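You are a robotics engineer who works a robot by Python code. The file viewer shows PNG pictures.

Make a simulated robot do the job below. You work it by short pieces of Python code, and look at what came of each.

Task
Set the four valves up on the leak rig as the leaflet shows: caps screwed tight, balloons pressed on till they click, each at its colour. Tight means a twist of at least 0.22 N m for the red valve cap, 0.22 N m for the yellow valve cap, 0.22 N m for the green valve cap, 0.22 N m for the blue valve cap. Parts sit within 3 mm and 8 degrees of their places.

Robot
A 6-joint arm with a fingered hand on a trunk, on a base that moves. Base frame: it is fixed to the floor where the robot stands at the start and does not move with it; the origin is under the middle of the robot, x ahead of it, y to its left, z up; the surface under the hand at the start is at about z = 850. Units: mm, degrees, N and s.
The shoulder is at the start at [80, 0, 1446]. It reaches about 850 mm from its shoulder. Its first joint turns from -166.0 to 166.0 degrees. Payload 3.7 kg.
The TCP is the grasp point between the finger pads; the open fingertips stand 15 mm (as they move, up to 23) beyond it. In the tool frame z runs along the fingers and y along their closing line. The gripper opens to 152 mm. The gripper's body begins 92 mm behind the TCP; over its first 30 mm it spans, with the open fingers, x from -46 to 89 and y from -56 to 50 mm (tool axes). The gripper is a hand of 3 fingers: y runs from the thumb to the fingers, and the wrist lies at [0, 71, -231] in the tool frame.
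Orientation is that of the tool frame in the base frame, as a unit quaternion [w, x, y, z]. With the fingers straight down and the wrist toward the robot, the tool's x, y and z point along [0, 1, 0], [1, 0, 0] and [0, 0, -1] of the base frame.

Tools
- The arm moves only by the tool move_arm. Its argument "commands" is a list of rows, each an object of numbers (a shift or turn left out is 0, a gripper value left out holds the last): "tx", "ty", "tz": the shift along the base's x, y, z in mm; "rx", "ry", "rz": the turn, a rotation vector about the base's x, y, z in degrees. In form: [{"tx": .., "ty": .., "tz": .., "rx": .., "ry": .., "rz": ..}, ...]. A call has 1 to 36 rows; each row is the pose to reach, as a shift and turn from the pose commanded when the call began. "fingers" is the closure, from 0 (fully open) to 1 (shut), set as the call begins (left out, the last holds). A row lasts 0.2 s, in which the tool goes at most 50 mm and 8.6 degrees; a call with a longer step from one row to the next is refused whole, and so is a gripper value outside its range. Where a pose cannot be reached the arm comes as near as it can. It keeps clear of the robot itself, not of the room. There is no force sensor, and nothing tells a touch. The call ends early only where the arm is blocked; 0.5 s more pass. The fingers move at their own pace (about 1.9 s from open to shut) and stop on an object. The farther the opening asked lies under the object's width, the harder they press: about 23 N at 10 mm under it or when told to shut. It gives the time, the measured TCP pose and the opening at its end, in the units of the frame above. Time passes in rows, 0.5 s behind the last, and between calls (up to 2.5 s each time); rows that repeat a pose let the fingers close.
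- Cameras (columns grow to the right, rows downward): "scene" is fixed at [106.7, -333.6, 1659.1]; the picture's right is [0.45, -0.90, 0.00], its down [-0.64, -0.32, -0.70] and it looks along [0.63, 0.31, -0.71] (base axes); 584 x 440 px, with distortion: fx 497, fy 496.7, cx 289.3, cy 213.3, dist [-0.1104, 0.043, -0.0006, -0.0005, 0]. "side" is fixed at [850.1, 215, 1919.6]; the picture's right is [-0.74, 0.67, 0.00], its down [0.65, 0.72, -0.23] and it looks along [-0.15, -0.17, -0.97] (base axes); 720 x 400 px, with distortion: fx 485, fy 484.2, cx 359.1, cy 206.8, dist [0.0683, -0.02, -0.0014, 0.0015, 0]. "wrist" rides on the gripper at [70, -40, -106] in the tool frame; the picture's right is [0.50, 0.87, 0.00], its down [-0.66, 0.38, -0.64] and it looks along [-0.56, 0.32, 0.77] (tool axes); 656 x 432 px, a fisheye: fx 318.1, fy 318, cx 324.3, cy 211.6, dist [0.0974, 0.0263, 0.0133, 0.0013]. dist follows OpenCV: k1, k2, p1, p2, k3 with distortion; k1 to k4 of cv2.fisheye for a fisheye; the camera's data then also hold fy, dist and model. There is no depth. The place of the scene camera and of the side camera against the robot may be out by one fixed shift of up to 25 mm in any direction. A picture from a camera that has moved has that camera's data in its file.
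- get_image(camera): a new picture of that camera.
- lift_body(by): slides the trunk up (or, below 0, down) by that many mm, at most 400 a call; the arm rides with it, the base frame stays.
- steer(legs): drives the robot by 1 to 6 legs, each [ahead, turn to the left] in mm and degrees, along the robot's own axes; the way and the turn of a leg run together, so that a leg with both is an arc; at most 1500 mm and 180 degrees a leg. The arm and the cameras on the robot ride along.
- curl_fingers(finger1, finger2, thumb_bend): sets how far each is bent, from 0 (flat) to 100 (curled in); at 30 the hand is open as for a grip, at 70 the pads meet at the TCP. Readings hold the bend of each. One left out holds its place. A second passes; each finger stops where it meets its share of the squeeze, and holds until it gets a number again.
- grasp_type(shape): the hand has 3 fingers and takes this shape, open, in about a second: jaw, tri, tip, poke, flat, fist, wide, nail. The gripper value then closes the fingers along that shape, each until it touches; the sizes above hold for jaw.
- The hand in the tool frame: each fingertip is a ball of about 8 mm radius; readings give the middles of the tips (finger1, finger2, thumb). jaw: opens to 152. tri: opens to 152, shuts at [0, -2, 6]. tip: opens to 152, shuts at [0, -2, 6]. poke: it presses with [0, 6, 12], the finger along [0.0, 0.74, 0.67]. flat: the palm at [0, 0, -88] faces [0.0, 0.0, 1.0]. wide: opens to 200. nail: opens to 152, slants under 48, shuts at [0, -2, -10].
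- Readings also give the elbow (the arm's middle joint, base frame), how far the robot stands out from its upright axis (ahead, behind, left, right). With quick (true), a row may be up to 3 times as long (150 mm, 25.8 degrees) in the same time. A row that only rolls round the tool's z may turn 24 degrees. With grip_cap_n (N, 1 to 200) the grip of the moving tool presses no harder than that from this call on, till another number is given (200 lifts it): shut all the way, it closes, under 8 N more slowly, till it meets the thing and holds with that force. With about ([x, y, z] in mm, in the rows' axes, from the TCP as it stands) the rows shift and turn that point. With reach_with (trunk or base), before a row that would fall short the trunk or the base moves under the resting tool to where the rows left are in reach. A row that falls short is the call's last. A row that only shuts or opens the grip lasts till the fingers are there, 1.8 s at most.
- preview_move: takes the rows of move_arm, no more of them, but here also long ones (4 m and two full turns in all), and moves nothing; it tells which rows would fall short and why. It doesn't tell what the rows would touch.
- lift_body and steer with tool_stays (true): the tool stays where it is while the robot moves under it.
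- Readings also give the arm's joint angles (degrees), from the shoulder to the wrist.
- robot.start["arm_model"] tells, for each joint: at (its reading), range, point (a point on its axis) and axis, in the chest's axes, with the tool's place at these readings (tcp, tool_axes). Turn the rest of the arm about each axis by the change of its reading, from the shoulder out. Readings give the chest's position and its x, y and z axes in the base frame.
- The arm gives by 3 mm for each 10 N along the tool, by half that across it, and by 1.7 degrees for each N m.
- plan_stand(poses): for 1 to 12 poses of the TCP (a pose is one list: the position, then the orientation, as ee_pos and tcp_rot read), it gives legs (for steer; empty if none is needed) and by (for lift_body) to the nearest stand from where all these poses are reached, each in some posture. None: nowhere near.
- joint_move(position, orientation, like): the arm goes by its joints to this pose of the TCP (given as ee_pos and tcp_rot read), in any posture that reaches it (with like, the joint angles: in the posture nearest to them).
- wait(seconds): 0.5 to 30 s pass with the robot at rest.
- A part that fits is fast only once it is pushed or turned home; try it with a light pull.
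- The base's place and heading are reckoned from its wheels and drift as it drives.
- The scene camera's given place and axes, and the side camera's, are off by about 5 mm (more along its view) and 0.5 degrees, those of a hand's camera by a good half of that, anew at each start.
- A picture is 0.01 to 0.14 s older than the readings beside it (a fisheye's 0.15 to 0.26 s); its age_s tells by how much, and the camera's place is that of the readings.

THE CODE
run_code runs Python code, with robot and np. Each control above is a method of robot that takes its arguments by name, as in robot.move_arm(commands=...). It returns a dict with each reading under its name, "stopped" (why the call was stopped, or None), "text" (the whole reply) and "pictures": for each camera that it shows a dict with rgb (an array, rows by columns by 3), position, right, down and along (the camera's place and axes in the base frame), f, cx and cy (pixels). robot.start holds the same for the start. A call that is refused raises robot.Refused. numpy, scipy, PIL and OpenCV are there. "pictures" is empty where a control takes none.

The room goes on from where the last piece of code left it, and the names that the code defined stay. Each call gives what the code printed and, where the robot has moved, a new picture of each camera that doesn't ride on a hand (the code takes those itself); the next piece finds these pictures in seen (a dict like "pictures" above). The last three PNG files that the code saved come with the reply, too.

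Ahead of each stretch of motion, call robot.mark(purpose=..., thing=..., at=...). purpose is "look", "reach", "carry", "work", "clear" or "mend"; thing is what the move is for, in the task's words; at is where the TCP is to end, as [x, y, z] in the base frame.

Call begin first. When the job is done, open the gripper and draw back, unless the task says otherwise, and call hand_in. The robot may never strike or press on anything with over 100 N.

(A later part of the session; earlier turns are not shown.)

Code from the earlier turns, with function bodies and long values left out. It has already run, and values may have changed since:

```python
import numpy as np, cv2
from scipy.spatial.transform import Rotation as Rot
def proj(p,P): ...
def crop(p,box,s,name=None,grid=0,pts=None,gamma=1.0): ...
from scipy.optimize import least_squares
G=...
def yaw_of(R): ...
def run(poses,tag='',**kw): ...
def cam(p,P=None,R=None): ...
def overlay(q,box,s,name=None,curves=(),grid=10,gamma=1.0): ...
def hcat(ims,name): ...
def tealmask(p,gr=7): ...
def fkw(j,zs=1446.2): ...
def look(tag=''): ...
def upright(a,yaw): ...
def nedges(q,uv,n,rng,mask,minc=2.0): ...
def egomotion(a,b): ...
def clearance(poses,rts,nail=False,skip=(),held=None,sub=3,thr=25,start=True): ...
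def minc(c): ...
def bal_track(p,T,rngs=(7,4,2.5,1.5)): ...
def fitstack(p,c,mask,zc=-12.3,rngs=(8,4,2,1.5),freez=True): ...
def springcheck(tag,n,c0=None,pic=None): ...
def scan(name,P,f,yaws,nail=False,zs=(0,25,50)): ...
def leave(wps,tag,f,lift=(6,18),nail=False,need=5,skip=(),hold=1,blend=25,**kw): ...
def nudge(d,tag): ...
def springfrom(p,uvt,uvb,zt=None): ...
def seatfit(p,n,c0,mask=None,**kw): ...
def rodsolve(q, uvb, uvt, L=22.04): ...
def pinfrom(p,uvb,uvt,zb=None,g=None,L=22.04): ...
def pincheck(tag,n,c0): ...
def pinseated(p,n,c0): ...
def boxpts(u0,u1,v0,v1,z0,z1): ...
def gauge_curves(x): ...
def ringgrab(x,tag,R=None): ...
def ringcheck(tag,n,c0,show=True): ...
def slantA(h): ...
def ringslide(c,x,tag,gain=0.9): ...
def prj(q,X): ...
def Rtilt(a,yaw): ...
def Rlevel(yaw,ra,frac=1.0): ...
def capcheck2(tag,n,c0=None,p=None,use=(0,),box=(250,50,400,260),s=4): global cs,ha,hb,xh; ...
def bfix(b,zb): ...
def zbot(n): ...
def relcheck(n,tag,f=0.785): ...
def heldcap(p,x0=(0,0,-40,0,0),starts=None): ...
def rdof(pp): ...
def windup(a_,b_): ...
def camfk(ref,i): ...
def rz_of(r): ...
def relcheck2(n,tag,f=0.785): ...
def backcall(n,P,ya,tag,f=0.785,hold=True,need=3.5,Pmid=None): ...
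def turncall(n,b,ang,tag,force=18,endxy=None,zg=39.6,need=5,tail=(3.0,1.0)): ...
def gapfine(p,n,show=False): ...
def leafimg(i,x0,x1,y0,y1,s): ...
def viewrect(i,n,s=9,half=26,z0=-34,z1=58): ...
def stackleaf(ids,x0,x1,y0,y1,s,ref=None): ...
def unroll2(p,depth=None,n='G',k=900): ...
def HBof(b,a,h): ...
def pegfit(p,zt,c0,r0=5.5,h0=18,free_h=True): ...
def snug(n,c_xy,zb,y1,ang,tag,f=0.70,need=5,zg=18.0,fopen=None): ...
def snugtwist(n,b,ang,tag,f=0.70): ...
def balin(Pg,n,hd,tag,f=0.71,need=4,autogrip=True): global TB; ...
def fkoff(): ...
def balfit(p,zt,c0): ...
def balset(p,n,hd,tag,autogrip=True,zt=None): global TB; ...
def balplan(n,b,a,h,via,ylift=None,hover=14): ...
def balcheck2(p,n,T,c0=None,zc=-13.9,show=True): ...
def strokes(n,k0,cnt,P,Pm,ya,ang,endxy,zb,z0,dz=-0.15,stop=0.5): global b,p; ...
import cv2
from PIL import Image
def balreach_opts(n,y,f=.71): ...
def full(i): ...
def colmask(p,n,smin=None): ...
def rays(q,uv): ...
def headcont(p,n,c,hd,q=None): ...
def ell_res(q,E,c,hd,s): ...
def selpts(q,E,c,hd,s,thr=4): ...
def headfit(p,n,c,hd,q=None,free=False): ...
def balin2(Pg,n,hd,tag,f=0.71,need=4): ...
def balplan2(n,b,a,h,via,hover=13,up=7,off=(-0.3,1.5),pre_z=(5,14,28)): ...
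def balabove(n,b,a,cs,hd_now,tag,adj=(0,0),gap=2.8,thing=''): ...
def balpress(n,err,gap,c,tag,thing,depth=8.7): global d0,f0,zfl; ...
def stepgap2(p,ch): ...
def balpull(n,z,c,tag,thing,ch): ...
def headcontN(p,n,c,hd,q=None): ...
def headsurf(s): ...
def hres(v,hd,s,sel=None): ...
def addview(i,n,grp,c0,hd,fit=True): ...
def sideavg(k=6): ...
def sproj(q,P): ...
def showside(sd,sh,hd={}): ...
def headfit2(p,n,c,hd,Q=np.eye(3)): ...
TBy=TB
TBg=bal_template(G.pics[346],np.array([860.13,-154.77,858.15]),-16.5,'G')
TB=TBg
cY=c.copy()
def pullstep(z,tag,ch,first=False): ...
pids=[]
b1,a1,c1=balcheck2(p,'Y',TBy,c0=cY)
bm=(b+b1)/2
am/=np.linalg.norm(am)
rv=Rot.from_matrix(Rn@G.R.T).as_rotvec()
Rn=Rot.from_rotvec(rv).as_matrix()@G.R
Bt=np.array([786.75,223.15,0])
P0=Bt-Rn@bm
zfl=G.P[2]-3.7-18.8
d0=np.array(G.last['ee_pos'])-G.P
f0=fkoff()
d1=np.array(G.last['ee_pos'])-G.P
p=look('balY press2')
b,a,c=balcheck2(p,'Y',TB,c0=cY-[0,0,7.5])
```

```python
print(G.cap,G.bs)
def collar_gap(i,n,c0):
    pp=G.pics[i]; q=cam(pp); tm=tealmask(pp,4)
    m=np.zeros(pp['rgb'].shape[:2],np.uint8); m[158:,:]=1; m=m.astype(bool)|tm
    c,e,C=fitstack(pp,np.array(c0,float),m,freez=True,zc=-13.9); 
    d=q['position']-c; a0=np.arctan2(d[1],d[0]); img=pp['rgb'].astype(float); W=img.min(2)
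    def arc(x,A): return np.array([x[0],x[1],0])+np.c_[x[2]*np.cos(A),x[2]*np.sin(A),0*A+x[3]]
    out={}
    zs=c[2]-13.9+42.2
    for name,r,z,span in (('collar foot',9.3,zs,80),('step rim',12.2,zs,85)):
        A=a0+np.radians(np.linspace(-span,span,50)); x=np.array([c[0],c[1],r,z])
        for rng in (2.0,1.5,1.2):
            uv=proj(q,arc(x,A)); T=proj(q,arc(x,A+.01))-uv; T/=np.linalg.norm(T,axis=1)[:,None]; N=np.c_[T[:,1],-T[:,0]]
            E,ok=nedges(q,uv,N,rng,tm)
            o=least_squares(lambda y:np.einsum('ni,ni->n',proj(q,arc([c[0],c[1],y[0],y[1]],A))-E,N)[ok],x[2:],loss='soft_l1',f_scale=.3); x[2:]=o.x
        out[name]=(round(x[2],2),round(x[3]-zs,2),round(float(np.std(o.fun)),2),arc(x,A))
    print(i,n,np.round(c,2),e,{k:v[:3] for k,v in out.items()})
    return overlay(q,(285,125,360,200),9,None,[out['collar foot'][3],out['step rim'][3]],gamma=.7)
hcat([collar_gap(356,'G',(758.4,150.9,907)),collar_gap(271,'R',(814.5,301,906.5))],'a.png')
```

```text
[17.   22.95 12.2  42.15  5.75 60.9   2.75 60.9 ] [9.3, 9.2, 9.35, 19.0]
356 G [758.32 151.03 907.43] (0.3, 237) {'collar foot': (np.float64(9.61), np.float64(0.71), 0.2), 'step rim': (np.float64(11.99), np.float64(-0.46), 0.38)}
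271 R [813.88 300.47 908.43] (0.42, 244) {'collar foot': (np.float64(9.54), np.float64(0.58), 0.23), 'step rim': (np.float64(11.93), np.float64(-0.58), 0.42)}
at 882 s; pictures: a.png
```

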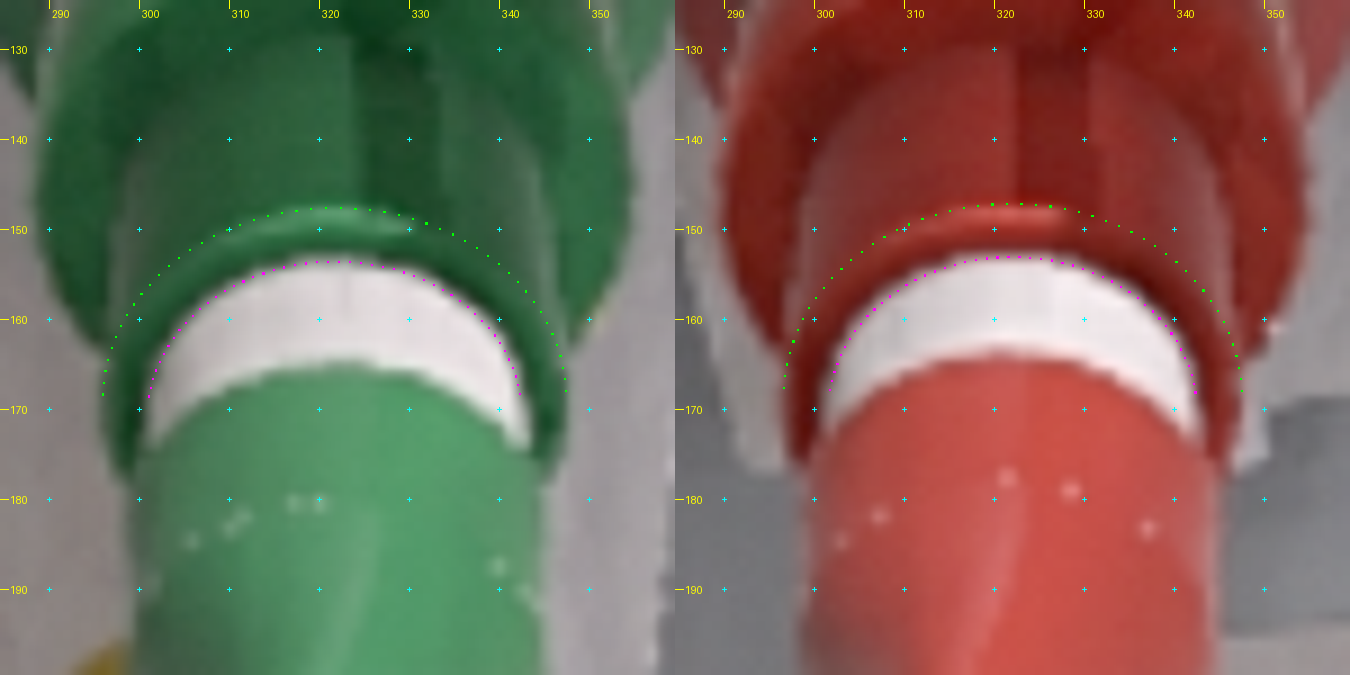

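```python
P0=G.P.copy()
robot.mark(purpose='work',thing='yellow balloon: press on till it clicks',at=[float(round(P0[0],1)),float(round(P0[1],1)),930.5])
run([(np.array([P0[0]-.3*k,P0[1],z]),G.R) for k,z in enumerate((939.5,936,933,930.5,930.5,930.5))],'balY press3')
p=look('balY press3'); print('dz',np.array(G.last['ee_pos'])-G.P-d0,fkoff()-f0,stepgap2(p,0))
b,a,c=balcheck2(p,'Y',TB,c0=cY-[0,0,17])
hcat([crop(G.pics[i],(295,115,350,190),7,gamma=.7) for i in (367,p['id'])],'a.png')
```

```text
balY press3 t=883.2 cmd=[783.2 221.3 930.5] yaw=133.5 meas-cmd=[ 3.   1.8 19.4] drot=[0.03, -0.6, -0.13] open=18.1 stopped=None
    j [-25.2, 24.1, 0.0, 80.0, -38.0, -91.8, -105.0] tips [[8.9, 5.5, 2.3], [-13.5, 8.3, 4.6], [0.4, -14.9, 4.6]] bend [70.0, 67.0, 65.0] zs 1445.8
   rest rd-cmd [ 3.    1.84 19.4 ] [ 0.03 -0.6  -0.13] fk-cmd [ 6.34  4.03 17.  ] open 18.1 [[8.9, 5.5, 2.3], [-13.5, 8.3, 4.6], [0.4, -14.9, 4.6]]
pic 368 wrist balY press3
dz [ 1.79 -0.03 16.1 ] [ 4.59  1.62 15.29] (158.0, 162.7, 4.7)
 balloon in hand: shift [4.21 2.39 4.  ] turn [-3.2  1.2 -5. ] fit 0.43 142
 seat [784.81 222.07 888.01] (0.26, 194) collar base - nozzle top [  2.02   1.72 -21.45]
 seat [784.66 221.14 890.41] (0.3, 189) collar base - nozzle top [  2.17   2.65 -23.85]
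 b [-3.49 -0.93 17.13] tips centre [-3.33 -1.37] tilt [ 0.2 -0.5] head -20.9
at 884 s; pictures: scene, side, b.png, a.png
```

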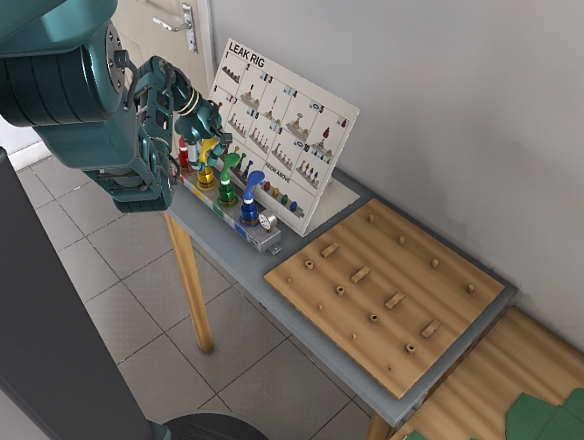

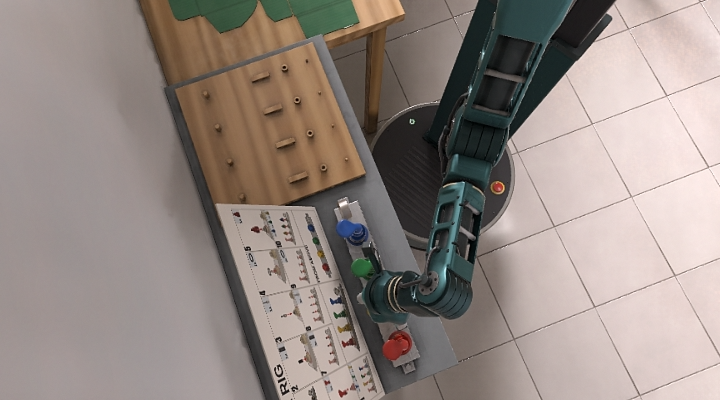

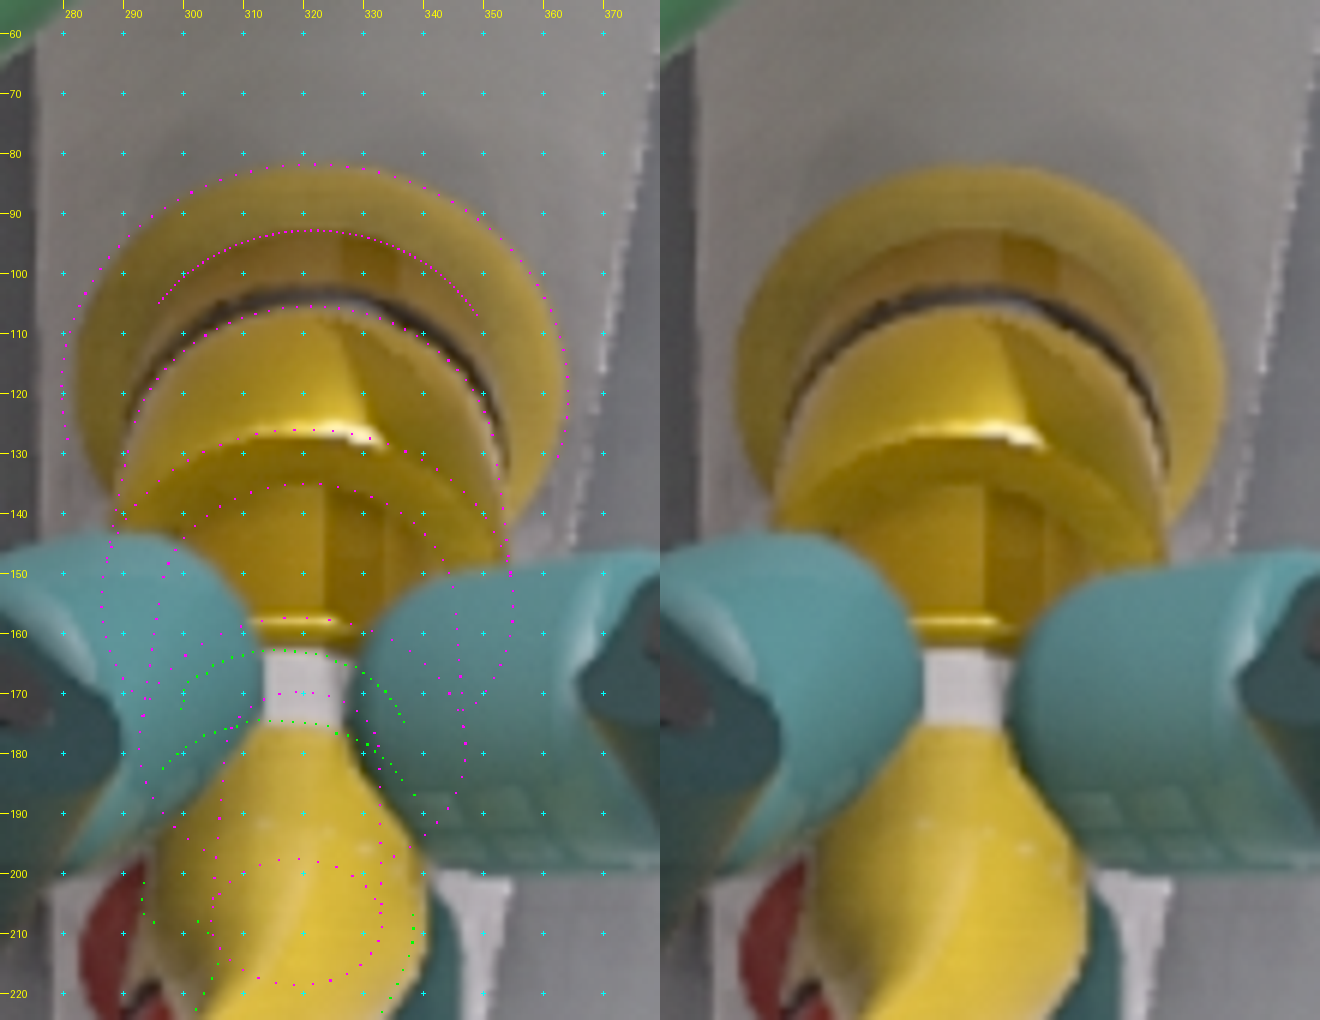

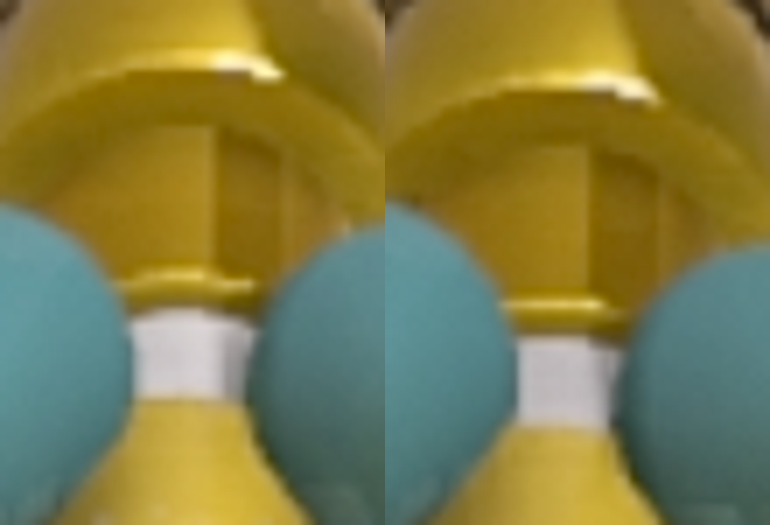

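```python
P0=np.array([784.9,221.5,0]); robot.mark(purpose='work',thing='yellow balloon: light pull to check the click',at=[784.9,221.5,955.0])
run([(np.array([783.6,221.3,937.]),G.R),(np.array([784.3,221.4,944.]),G.R),(np.array([784.8,221.5,948.5]),G.R),(np.array([784.9,221.5,950.5]),G.R)],'balY ease')
p=look('balY ease'); ref=p['id']; print(stepgap2(p,0),bal_track(p,TB)[0])
pids=[ref]
for k,z in enumerate((951.8,953.0,954.2,955.4)):
    run([(np.array([784.9,221.5,z]),G.R)]*2,'balY ramp%d'%k); p=look('balY ramp%d'%k); g=stepgap2(p,0); pids.append(p['id'])
    print('>>> z',z,'lag fk',np.round(fkw(G.last['joint angles'],1445.8)[0]-G.P,1),'reading',np.round(np.array(G.last['ee_pos'])-G.P,1),'gap',g,'ego',egomotion(ref,p['id'])[0][:3],'b',bal_track(p,TB)[0])
    if g[2]>6.0: print('FREED'); break
hcat([crop(G.pics[i],(295,115,350,185),5,gamma=.7) for i in pids],'a.png')
```

```text
balY ease t=885.0 cmd=[784.9 221.5 950.5] yaw=133.5 meas-cmd=[0.8 1.7 1.1] drot=[-0.2, 0.29, -0.0] open=16.9 stopped=None
    j [-25.0, 24.1, 0.0, 81.1, -37.7, -93.3, -106.2] tips [[10.3, 6.0, 3.2], [-13.5, 8.0, 5.3], [0.4, -14.9, 4.6]] bend [70.0, 66.0, 66.0] zs 1445.2
   rest rd-cmd [0.8 1.6 1.1] [-0.2   0.29 -0.  ] fk-cmd [1.42 1.44 0.37] open 16.4 [[10.3, 6.0, 3.2], [-13.5, 8.0, 5.3], [0.4, -14.9, 4.6]]
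pic 369 wrist balY ease
 balloon in hand: shift [3.43 2.1  2.05] turn [-2.3  1.  -2.3] fit 0.34 145
(155.1, 160.1, 5.0) [-2.95 -0.5  19.09]
balY ramp0 t=885.9 cmd=[784.9 221.5 951.8] yaw=133.5 meas-cmd=[0.8 1.7 0.1] drot=[-0.18, 0.54, 0.05] open=16.4 stopped=None
    j [-25.0, 24.1, 0.0, 81.2, -37.7, -93.5, -106.4] tips [[10.3, 6.0, 3.2], [-13.5, 8.0, 5.3], [0.4, -14.9, 4.6]] bend [70.0, 66.0, 66.0] zs 1445.5
   rest rd-cmd [0.7 1.6 0.1] [-0.14  0.44  0.  ] fk-cmd [1.07 1.24 0.25] open 16.4 [[10.3, 6.0, 3.2], [-13.5, 8.0, 5.3], [0.4, -14.9, 4.6]]
pic 370 wrist balY ramp0
 balloon in hand: shift [3.34 2.19 1.81] turn [-2.   1.3 -1.5] fit 0.27 143
>>> z 951.8 lag fk [1.1 1.2 0.4] reading [0.7 1.6 0.1] gap (155.0, 160.05, 5.05) ego [-0.02 -0.04 -1.02] b [-2.93 -0.26 19.33]
balY ramp1 t=887.1 cmd=[784.9 221.5 953. ] yaw=133.5 meas-cmd=[1.1 0.9 2.2] drot=[-0.2, 0.29, 0.04] open=16.4 stopped=None
    j [-25.0, 24.3, 0.0, 81.6, -37.8, -93.8, -106.6] tips [[9.1, 4.3, 2.7], [-13.5, 8.0, 5.3], [0.4, -14.9, 4.6]] bend [70.0, 66.0, 66.0] zs 1445.3
   rest rd-cmd [1.1 1.  2.2] [-0.2   0.29  0.04] fk-cmd [2.22 1.64 2.12] open 16.4 [[9.1, 4.3, 2.7], [-13.5, 8.0, 5.3], [0.4, -14.9, 4.6]]
pic 371 wrist balY ramp1
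 balloon in hand: shift [3.42 2.19 2.09] turn [-2.2  2.7 -2.1] fit 0.38 150
>>> z 953.0 lag fk [2.2 1.6 2.7] reading [1.1 1.  2.2] gap (150.9, 160.1, 9.2) ego [ 0.27 -0.17  1.3 ] b [-2.67 -0.11 19.03]
FREED
at 888 s; pictures: scene, side, a.png
```

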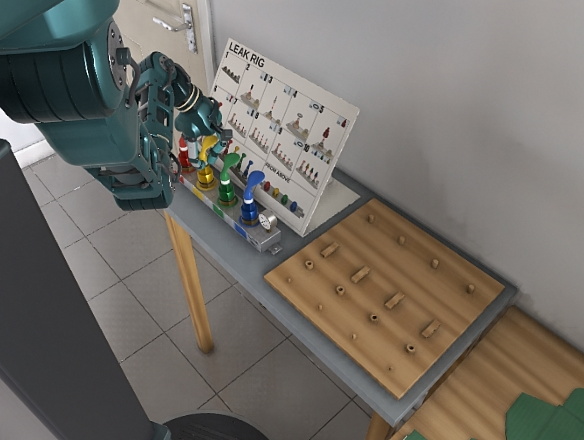

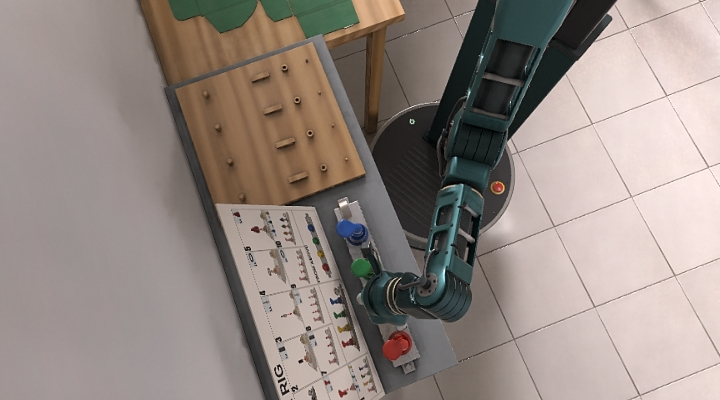

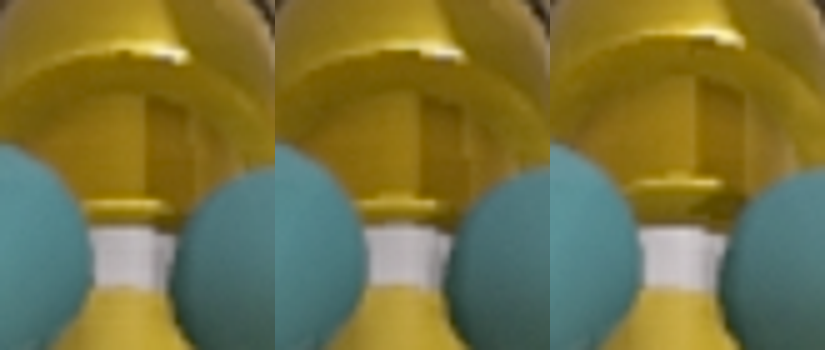

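```python
P0=G.P.copy()
robot.mark(purpose='mend',thing='yellow balloon: lift it clear after the pull freed it',at=[float(round(P0[0],1)),float(round(P0[1],1)),974.0])
run([(np.array([P0[0]-.3,P0[1]-.2,z]),G.R) for z in (960,968,974)],'balY clear2')
p=look('balY clear2'); b1,a1,c1=balcheck2(p,'Y',TBy,c0=cY); b,a,c=balcheck2(p,'Y',TB,c0=cY)
```

```text
balY clear2 t=888.6 cmd=[784.6 221.3 974. ] yaw=133.5 meas-cmd=[0.7 0.9 1.2] drot=[-0.11, 0.08, -0.11] open=16.2 stopped=None
    j [-25.0, 24.7, 0.0, 85.4, -38.0, -97.0, -109.1] tips [[9.1, 4.3, 2.7], [-13.5, 8.0, 5.3], [0.8, -15.2, 5.7]] bend [70.0, 66.0, 66.0] zs 1446.4
   rest rd-cmd [0.9 0.7 1.2] [-0.11  0.08 -0.11] fk-cmd [1.72 0.51 2.08] open 16.2 [[9.1, 4.3, 2.7], [-13.5, 8.0, 5.3], [0.8, -15.2, 5.7]]
pic 372 wrist balY clear2
 balloon in hand: shift [2.85 0.93 2.64] turn [ -4.4   0.9 -11.7] fit 0.42 102
 seat [786.59 223.89 905.01] (0.25, 261) collar base - nozzle top [ 1.45 -0.81  3.46]
 seat [786.69 224.15 904.24] (0.23, 262) collar base - nozzle top [ 1.36 -1.07  4.23]
 b [-2.77 -1.37 18.68] tips centre [-3.51 -1.85] tilt [ 1.  -1.8] head -28.4
 balloon in hand: shift [3.86 2.06 2.03] turn [-2.4  4.4 -4.1] fit 0.39 152
 seat [786.59 223.89 905.01] (0.25, 261) collar base - nozzle top [ 0.5  -0.08  3.08]
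 seat [786.69 224.15 904.24] (0.23, 262) collar base - nozzle top [ 0.41 -0.34  3.85]
 b [-2.56 -0.19 19.07] tips centre [-3.51 -1.85] tilt [-3.   0.4] head -20.0
at 889 s; pictures: scene, side, b.png
```

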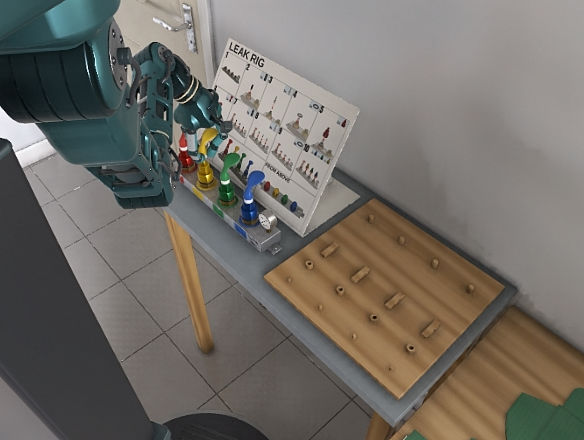

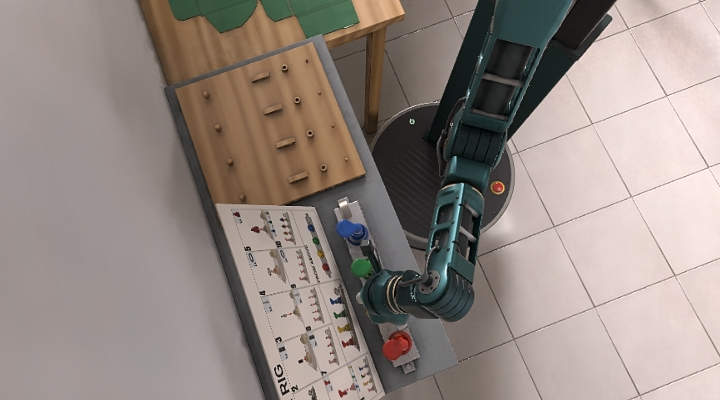

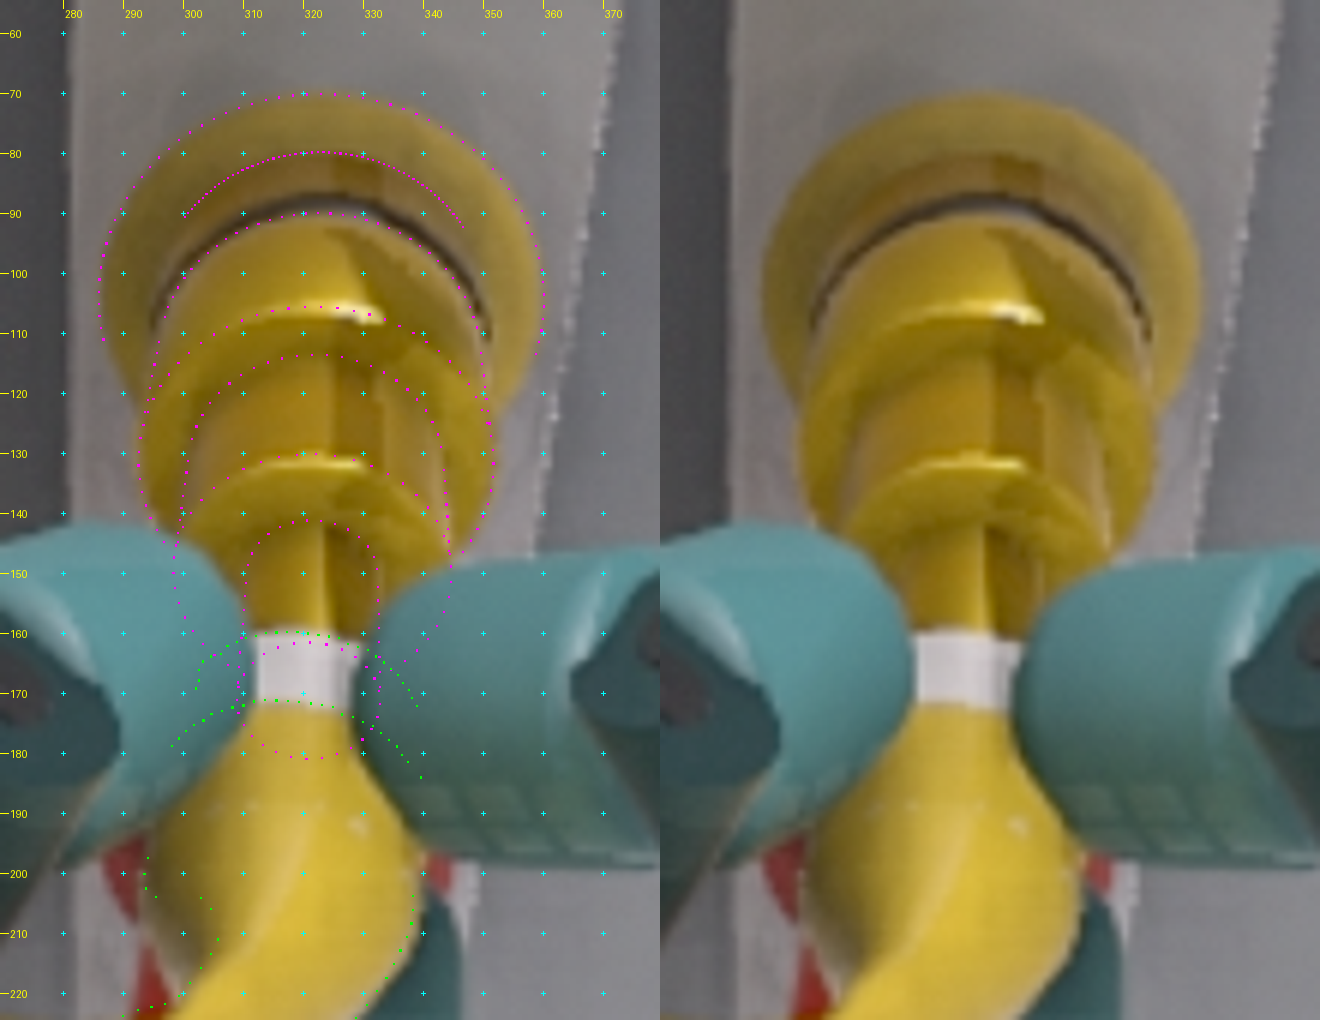

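```python
r1=bal_track(p,TBg); r2=bal_track(p,TBy)
Ts=dict(TBg); Ts['x']=np.array([3.34,2.19,1.81,-2,1.3,-1.5]); r0_=bal_track(G.pics[370],Ts)
hcat([overlay(r0_[3],(185,145,365,310),4,None,[r0_[4]],gamma=.7),overlay(r1[3],(185,145,365,310),4,None,[r1[4]],gamma=.7)],'a.png')
A0=G.pics[370]['rgb'].astype(float); A1=p['rgb'].astype(float)
im=np.stack([A0[...,0],A1[...,0],A1[...,0]],-1)[145:310,185:365]; Image.fromarray(cv2.resize(np.clip(im*1.2,0,255).astype(np.uint8),None,fx=6,fy=6,interpolation=cv2.INTER_CUBIC)).save('b.png')
```

```text
balloon in hand: shift [3.89 2.08 2.  ] turn [-2.4  4.4 -4.2] fit 0.4 152
 balloon in hand: shift [2.86 0.9  2.66] turn [ -4.5   0.8 -12. ] fit 0.5 105
 balloon in hand: shift [3.35 2.2  1.79] turn [-2.   1.3 -1.5] fit 0.26 143
at 889 s; pictures: a.png, b.png
```

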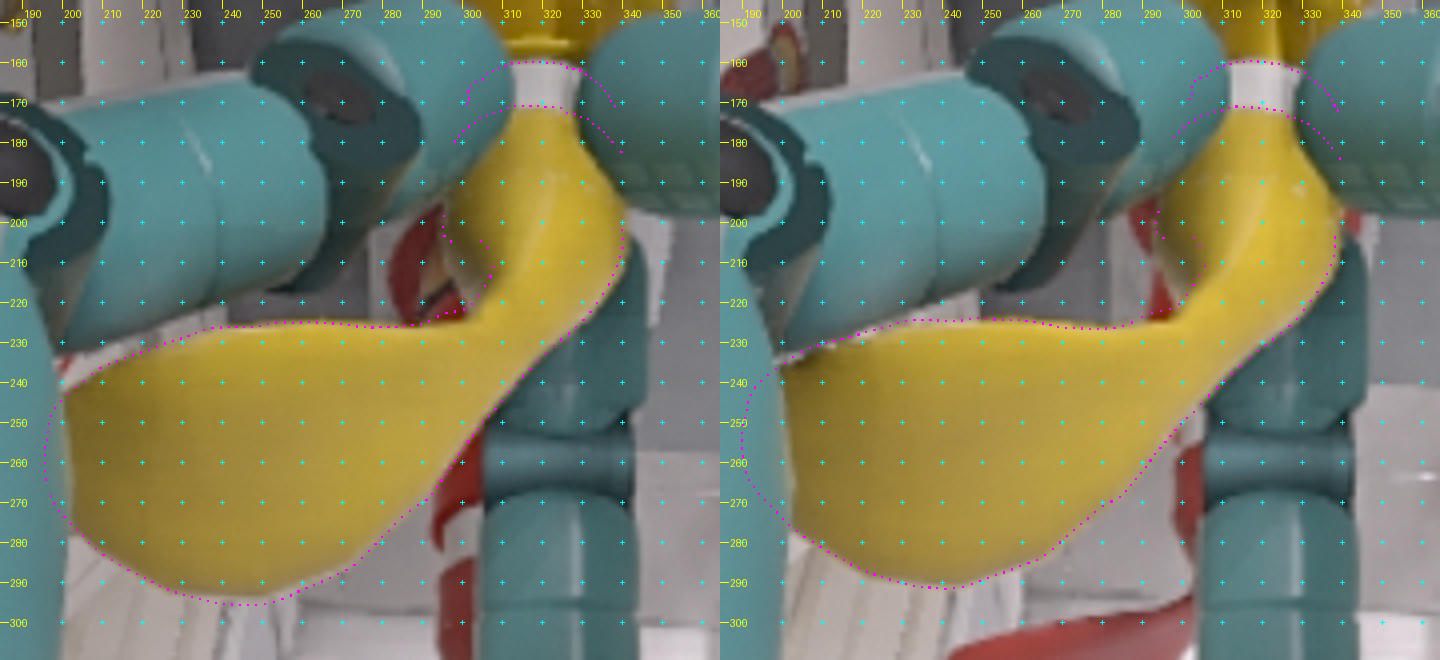

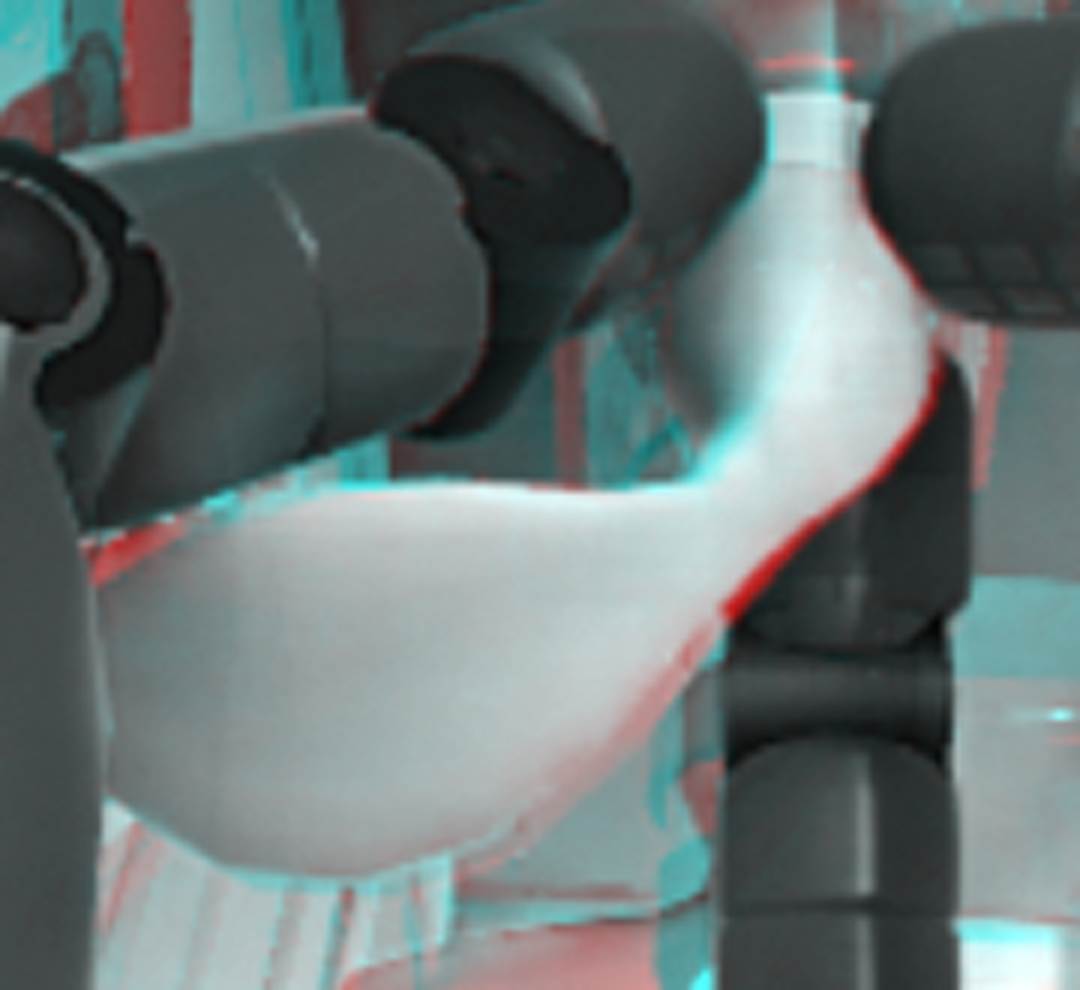

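```python
Rn=upright(a,yaw_of(G.R)%360); rv=Rot.from_matrix(Rn@G.R.T).as_rotvec(); rv[:2]*=0.7; Rn=Rot.from_rotvec(rv).as_matrix()@G.R
Bt=np.array([786.55,223.9,0]); P0=Bt-Rn@b; P0[2]=G.P[2]; zfl=G.P[2]-3.6-18.8; d0=np.array(G.last['ee_pos'])-G.P; f0=fkoff(); print(P0,zfl,np.degrees(rv))
cc=clearance([(np.r_[P0[:2],z],Rn) for z in (975,950)],17,False,('capY','seatY'),thr=20,start=False); print(cc); assert minc(cc)>5
robot.mark(purpose='work',thing='yellow balloon: press on till it clicks',at=[float(round(P0[0],1)),float(round(P0[1],1)),float(round(zfl-10,1))])
run([(P0-[0,0,2],Rn),(P0-[0,0,9.5],Rn)],'balY dip3')
d1=np.array(G.last['ee_pos'])-G.P; print('dz',d1-d0,fkoff()-f0); fdip=fkw(G.last['joint angles'],1445.8)[0]-G.P; print(fdip)
if d1[2]-d0[2]<2.2:
    run([(np.array([P0[0],P0[1],z]),Rn) for z in (P0[2]-15,P0[2]-20,zfl-1.5,zfl-4.5,zfl-7.5,zfl-10,zfl-10)],'balY press4')
p=look('balY press4'); print('dz',np.array(G.last['ee_pos'])-G.P-d0,fkoff()-f0,stepgap2(p,0),fkw(G.last['joint angles'],1445.8)[0]-G.P)
b,a,c=balcheck2(p,'Y',TB,c0=cY-[0,0,7.5])
```

```text
[783.37 221.48 974.  ] 951.6 [-0.27 -2.08 -0.07]
{'balR': (18.8, 'f21', 0)}
balY dip3 t=890.0 cmd=[783.4 221.5 964.5] yaw=133.5 meas-cmd=[1.7 0.6 1. ] drot=[-0.32, 0.23, 0.05] open=16.2 stopped=None
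    j [-25.9, 23.0, 0.0, 85.4, -39.5, -94.6, -106.9] tips [[9.1, 4.3, 2.7], [-13.5, 8.0, 5.3], [0.8, -15.2, 5.7]] bend [70.0, 66.0, 66.0] zs 1446.4
dz [ 0.83 -0.08 -0.2 ] [ 0.22  0.78 -0.21]
[1.94 1.29 1.28]
balY press4 t=891.7 cmd=[783.4 221.5 941.6] yaw=133.5 meas-cmd=[0.8 0.9 8.5] drot=[-0.06, -0.4, 0.05] open=17.2 stopped=None
    j [-25.9, 22.6, 0.0, 82.3, -39.4, -91.7, -104.4] tips [[9.1, 4.3, 2.7], [-13.5, 8.0, 5.3], [0.2, -15.4, 4.7]] bend [71.0, 66.0, 66.0] zs 1445.7
   rest rd-cmd [0.83 0.92 8.5 ] [-0.06 -0.4   0.05] fk-cmd [3.62 2.29 7.49] open 17.2 [[9.1, 4.3, 2.7], [-13.5, 8.0, 5.3], [0.2, -15.4, 4.7]]
pic 373 wrist balY press4
dz [-0.07  0.22  7.3 ] [1.9  1.78 5.41] (157.95, 162.65, 4.7) [3.62 2.29 7.79]
 balloon in hand: shift [4.79 2.79 2.88] turn [-2.9  2.9 -5. ] fit 0.4 144
 seat [785.93 223.01 897.51] (0.25, 197) collar base - nozzle top [  1.88   1.46 -20.79]
 seat [785.76 222.41 899.13] (0.29, 201) collar base - nozzle top [  2.05   2.06 -22.4 ]
 b [-3.94 -0.66 18.23] tips centre [-3.51 -1.86] tilt [ 0.6 -0.4] head -21.0
at 892 s; pictures: scene, side, b.png
```

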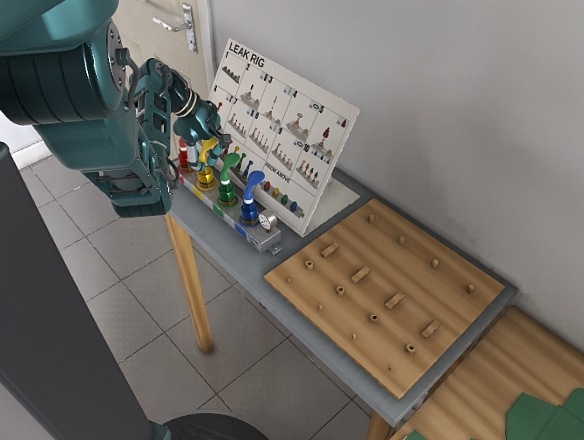

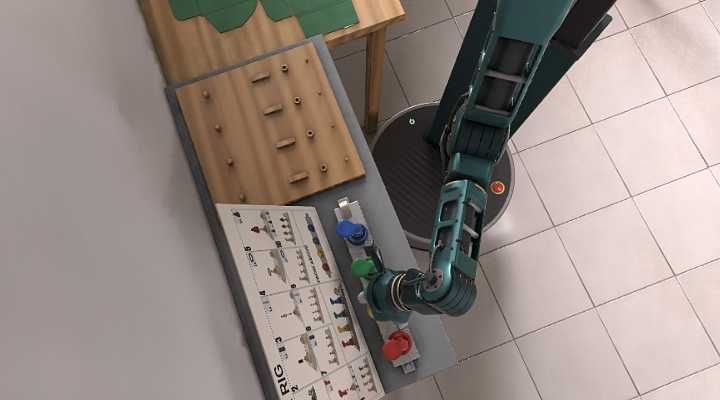

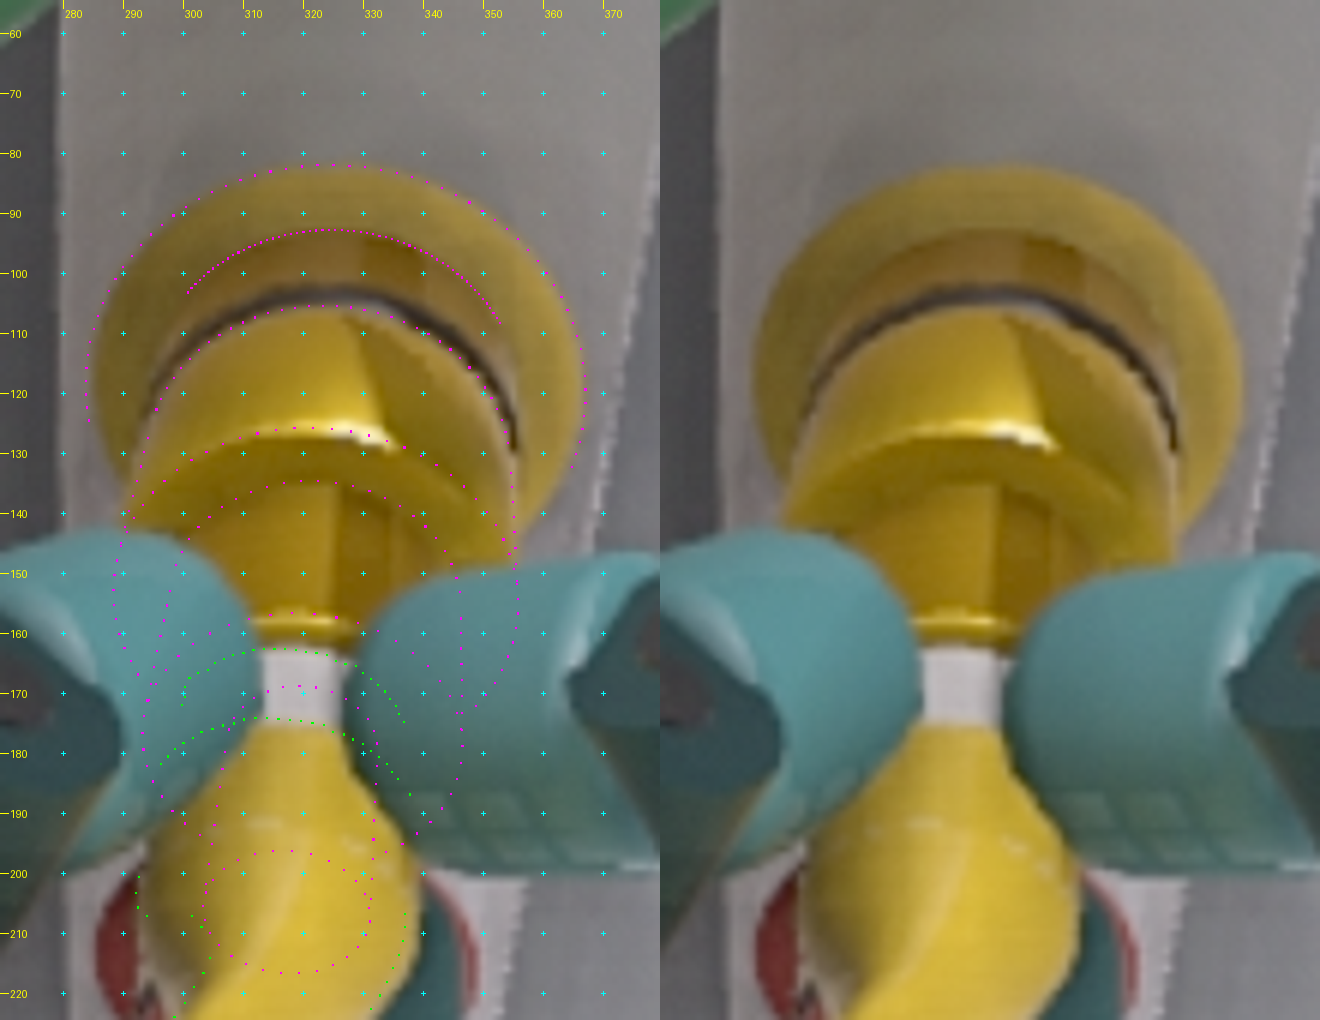

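```python
p,b,a,c=balpull('Y',950.5,cY,'balY4','yellow balloon',0); print(fkw(G.last['joint angles'],1445.8)[0]-G.P)
```

```text
balY4 pull t=893.3 cmd=[783.4 221.5 950.5] yaw=133.5 meas-cmd=[1.8 0.6 0.5] drot=[-0.27, 0.13, -0.05] open=16.5 stopped=None
    j [-26.0, 22.6, 0.0, 83.0, -39.4, -92.5, -105.0] tips [[9.1, 4.3, 2.7], [-13.5, 8.0, 5.3], [-0.1, -15.1, 5.7]] bend [70.0, 66.0, 66.0] zs 1445.6
   rest rd-cmd [1.83 0.72 0.6 ] [-0.27  0.13 -0.05] fk-cmd [1.98 2.29 1.57] open 16.4 [[9.1, 4.3, 2.7], [-13.5, 8.0, 5.3], [-0.1, -15.1, 5.7]]
pic 374 wrist balY4 pull
gap pressed (157.95, 162.65, 4.7) pulled (155.2, 160.45, 5.25)
 balloon in hand: shift [3.73 2.   2.66] turn [-1.7  4.4 -3.1] fit 0.43 147
 seat [786.2  222.25 907.01] (0.22, 201) collar base - nozzle top [  0.19   1.74 -21.71]
 seat [786.37 222.71 905.79] (0.23, 205) collar base - nozzle top [  0.03   1.28 -20.48]
 b [-2.56 -0.03 18.44] tips centre [-3.47 -1.62] tilt [-0.8  0.8] head -19.0
[1.98 2.29 1.67]
at 894 s; pictures: scene, side, b.png
```

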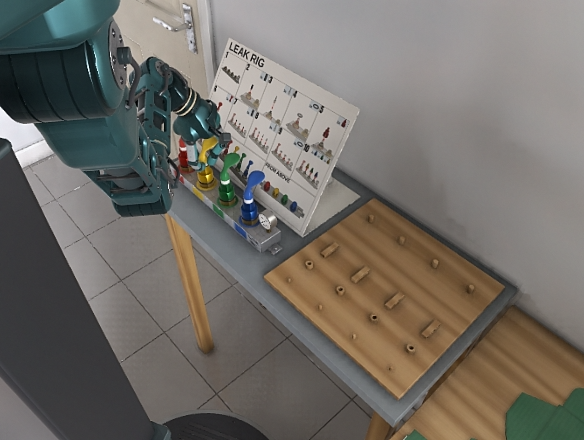

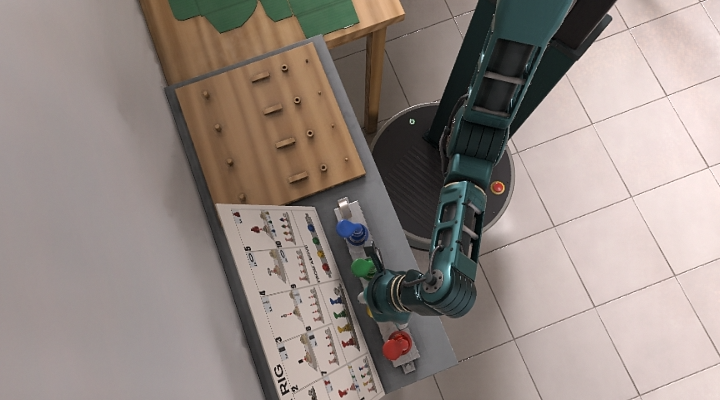

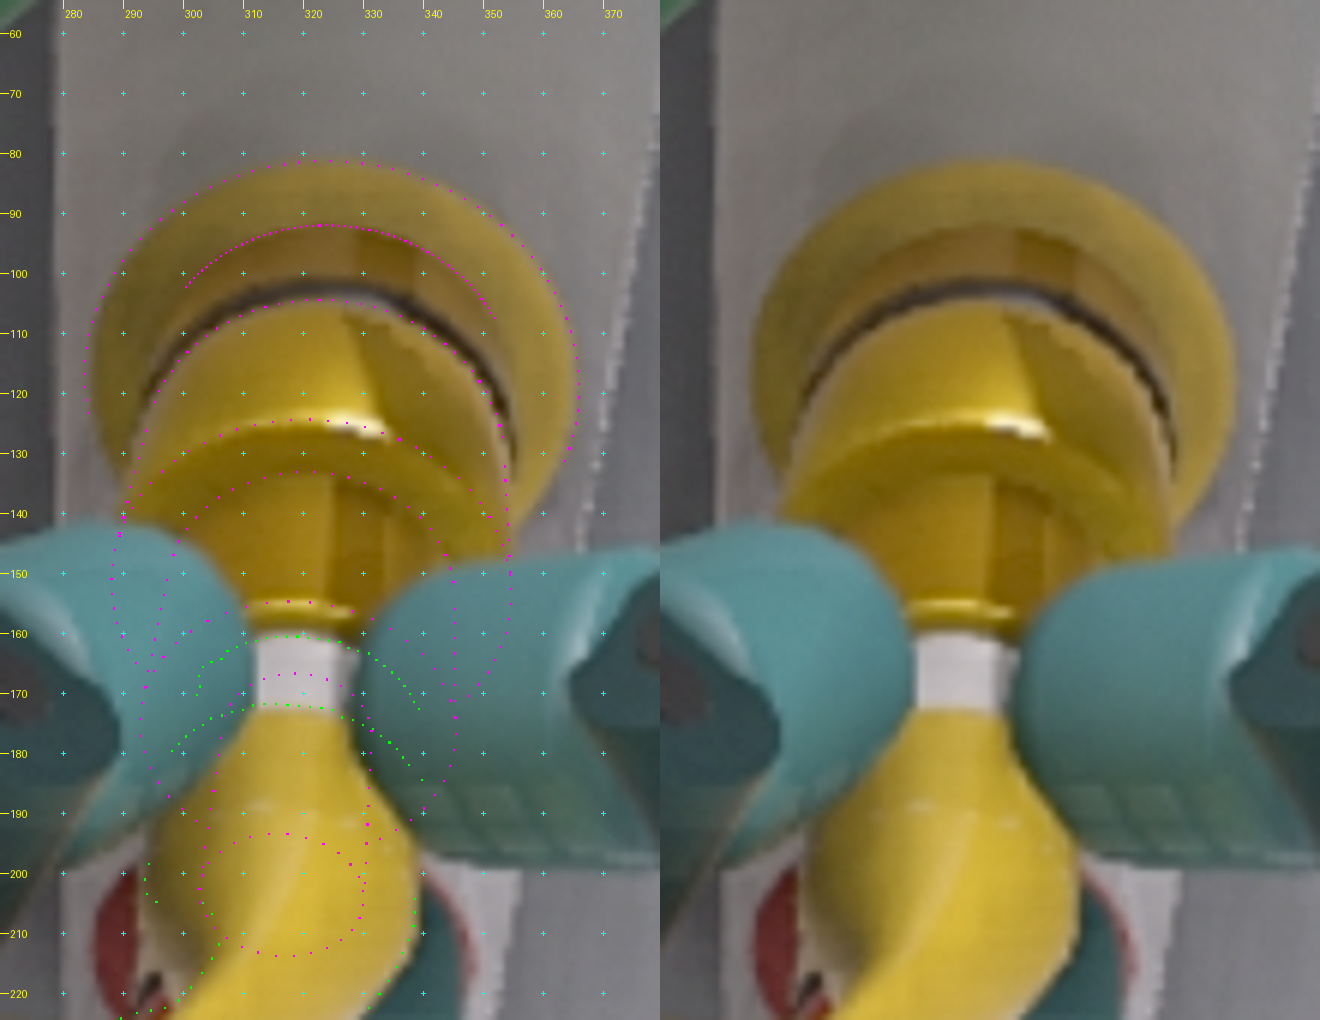

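```python
i0=p['id']
run([(G.P+[0,0,1.1],G.R)]*2,'balY4 pull2'); p=look('balY4 pull2'); print(stepgap2(p,0), fkw(G.last['joint angles'],1445.8)[0]-G.P,'ego',egomotion(i0,p['id'])[0])
hcat([crop(G.pics[i],(295,115,350,190),7,gamma=.7) for i in (373,i0,p['id'])],'a.png')
```

```text
balY4 pull2 t=894.7 cmd=[783.4 221.5 951.6] yaw=133.5 meas-cmd=[ 1.9  0.7 -0.3] drot=[-0.31, 0.24, -0.1] open=16.3 stopped=None
    j [-26.0, 22.7, 0.0, 82.9, -39.4, -92.6, -105.0] tips [[9.1, 4.3, 2.7], [-13.5, 8.0, 5.3], [-0.1, -15.1, 5.7]] bend [70.0, 66.0, 66.0] zs 1445.7
   rest rd-cmd [ 1.93  0.72 -0.4 ] [-0.31  0.24 -0.1 ] fk-cmd [1.64 2.11 0.41] open 16.0 [[9.1, 4.3, 2.7], [-13.5, 8.0, 5.3], [-0.1, -15.1, 5.7]]
pic 375 wrist balY4 pull2
(155.1, 160.2, 5.1) [1.64 2.11 0.51] ego [ 0.12  0.09 -0.88 -0.    0.03 -0.01]
at 895 s; pictures: scene, side, a.png
```

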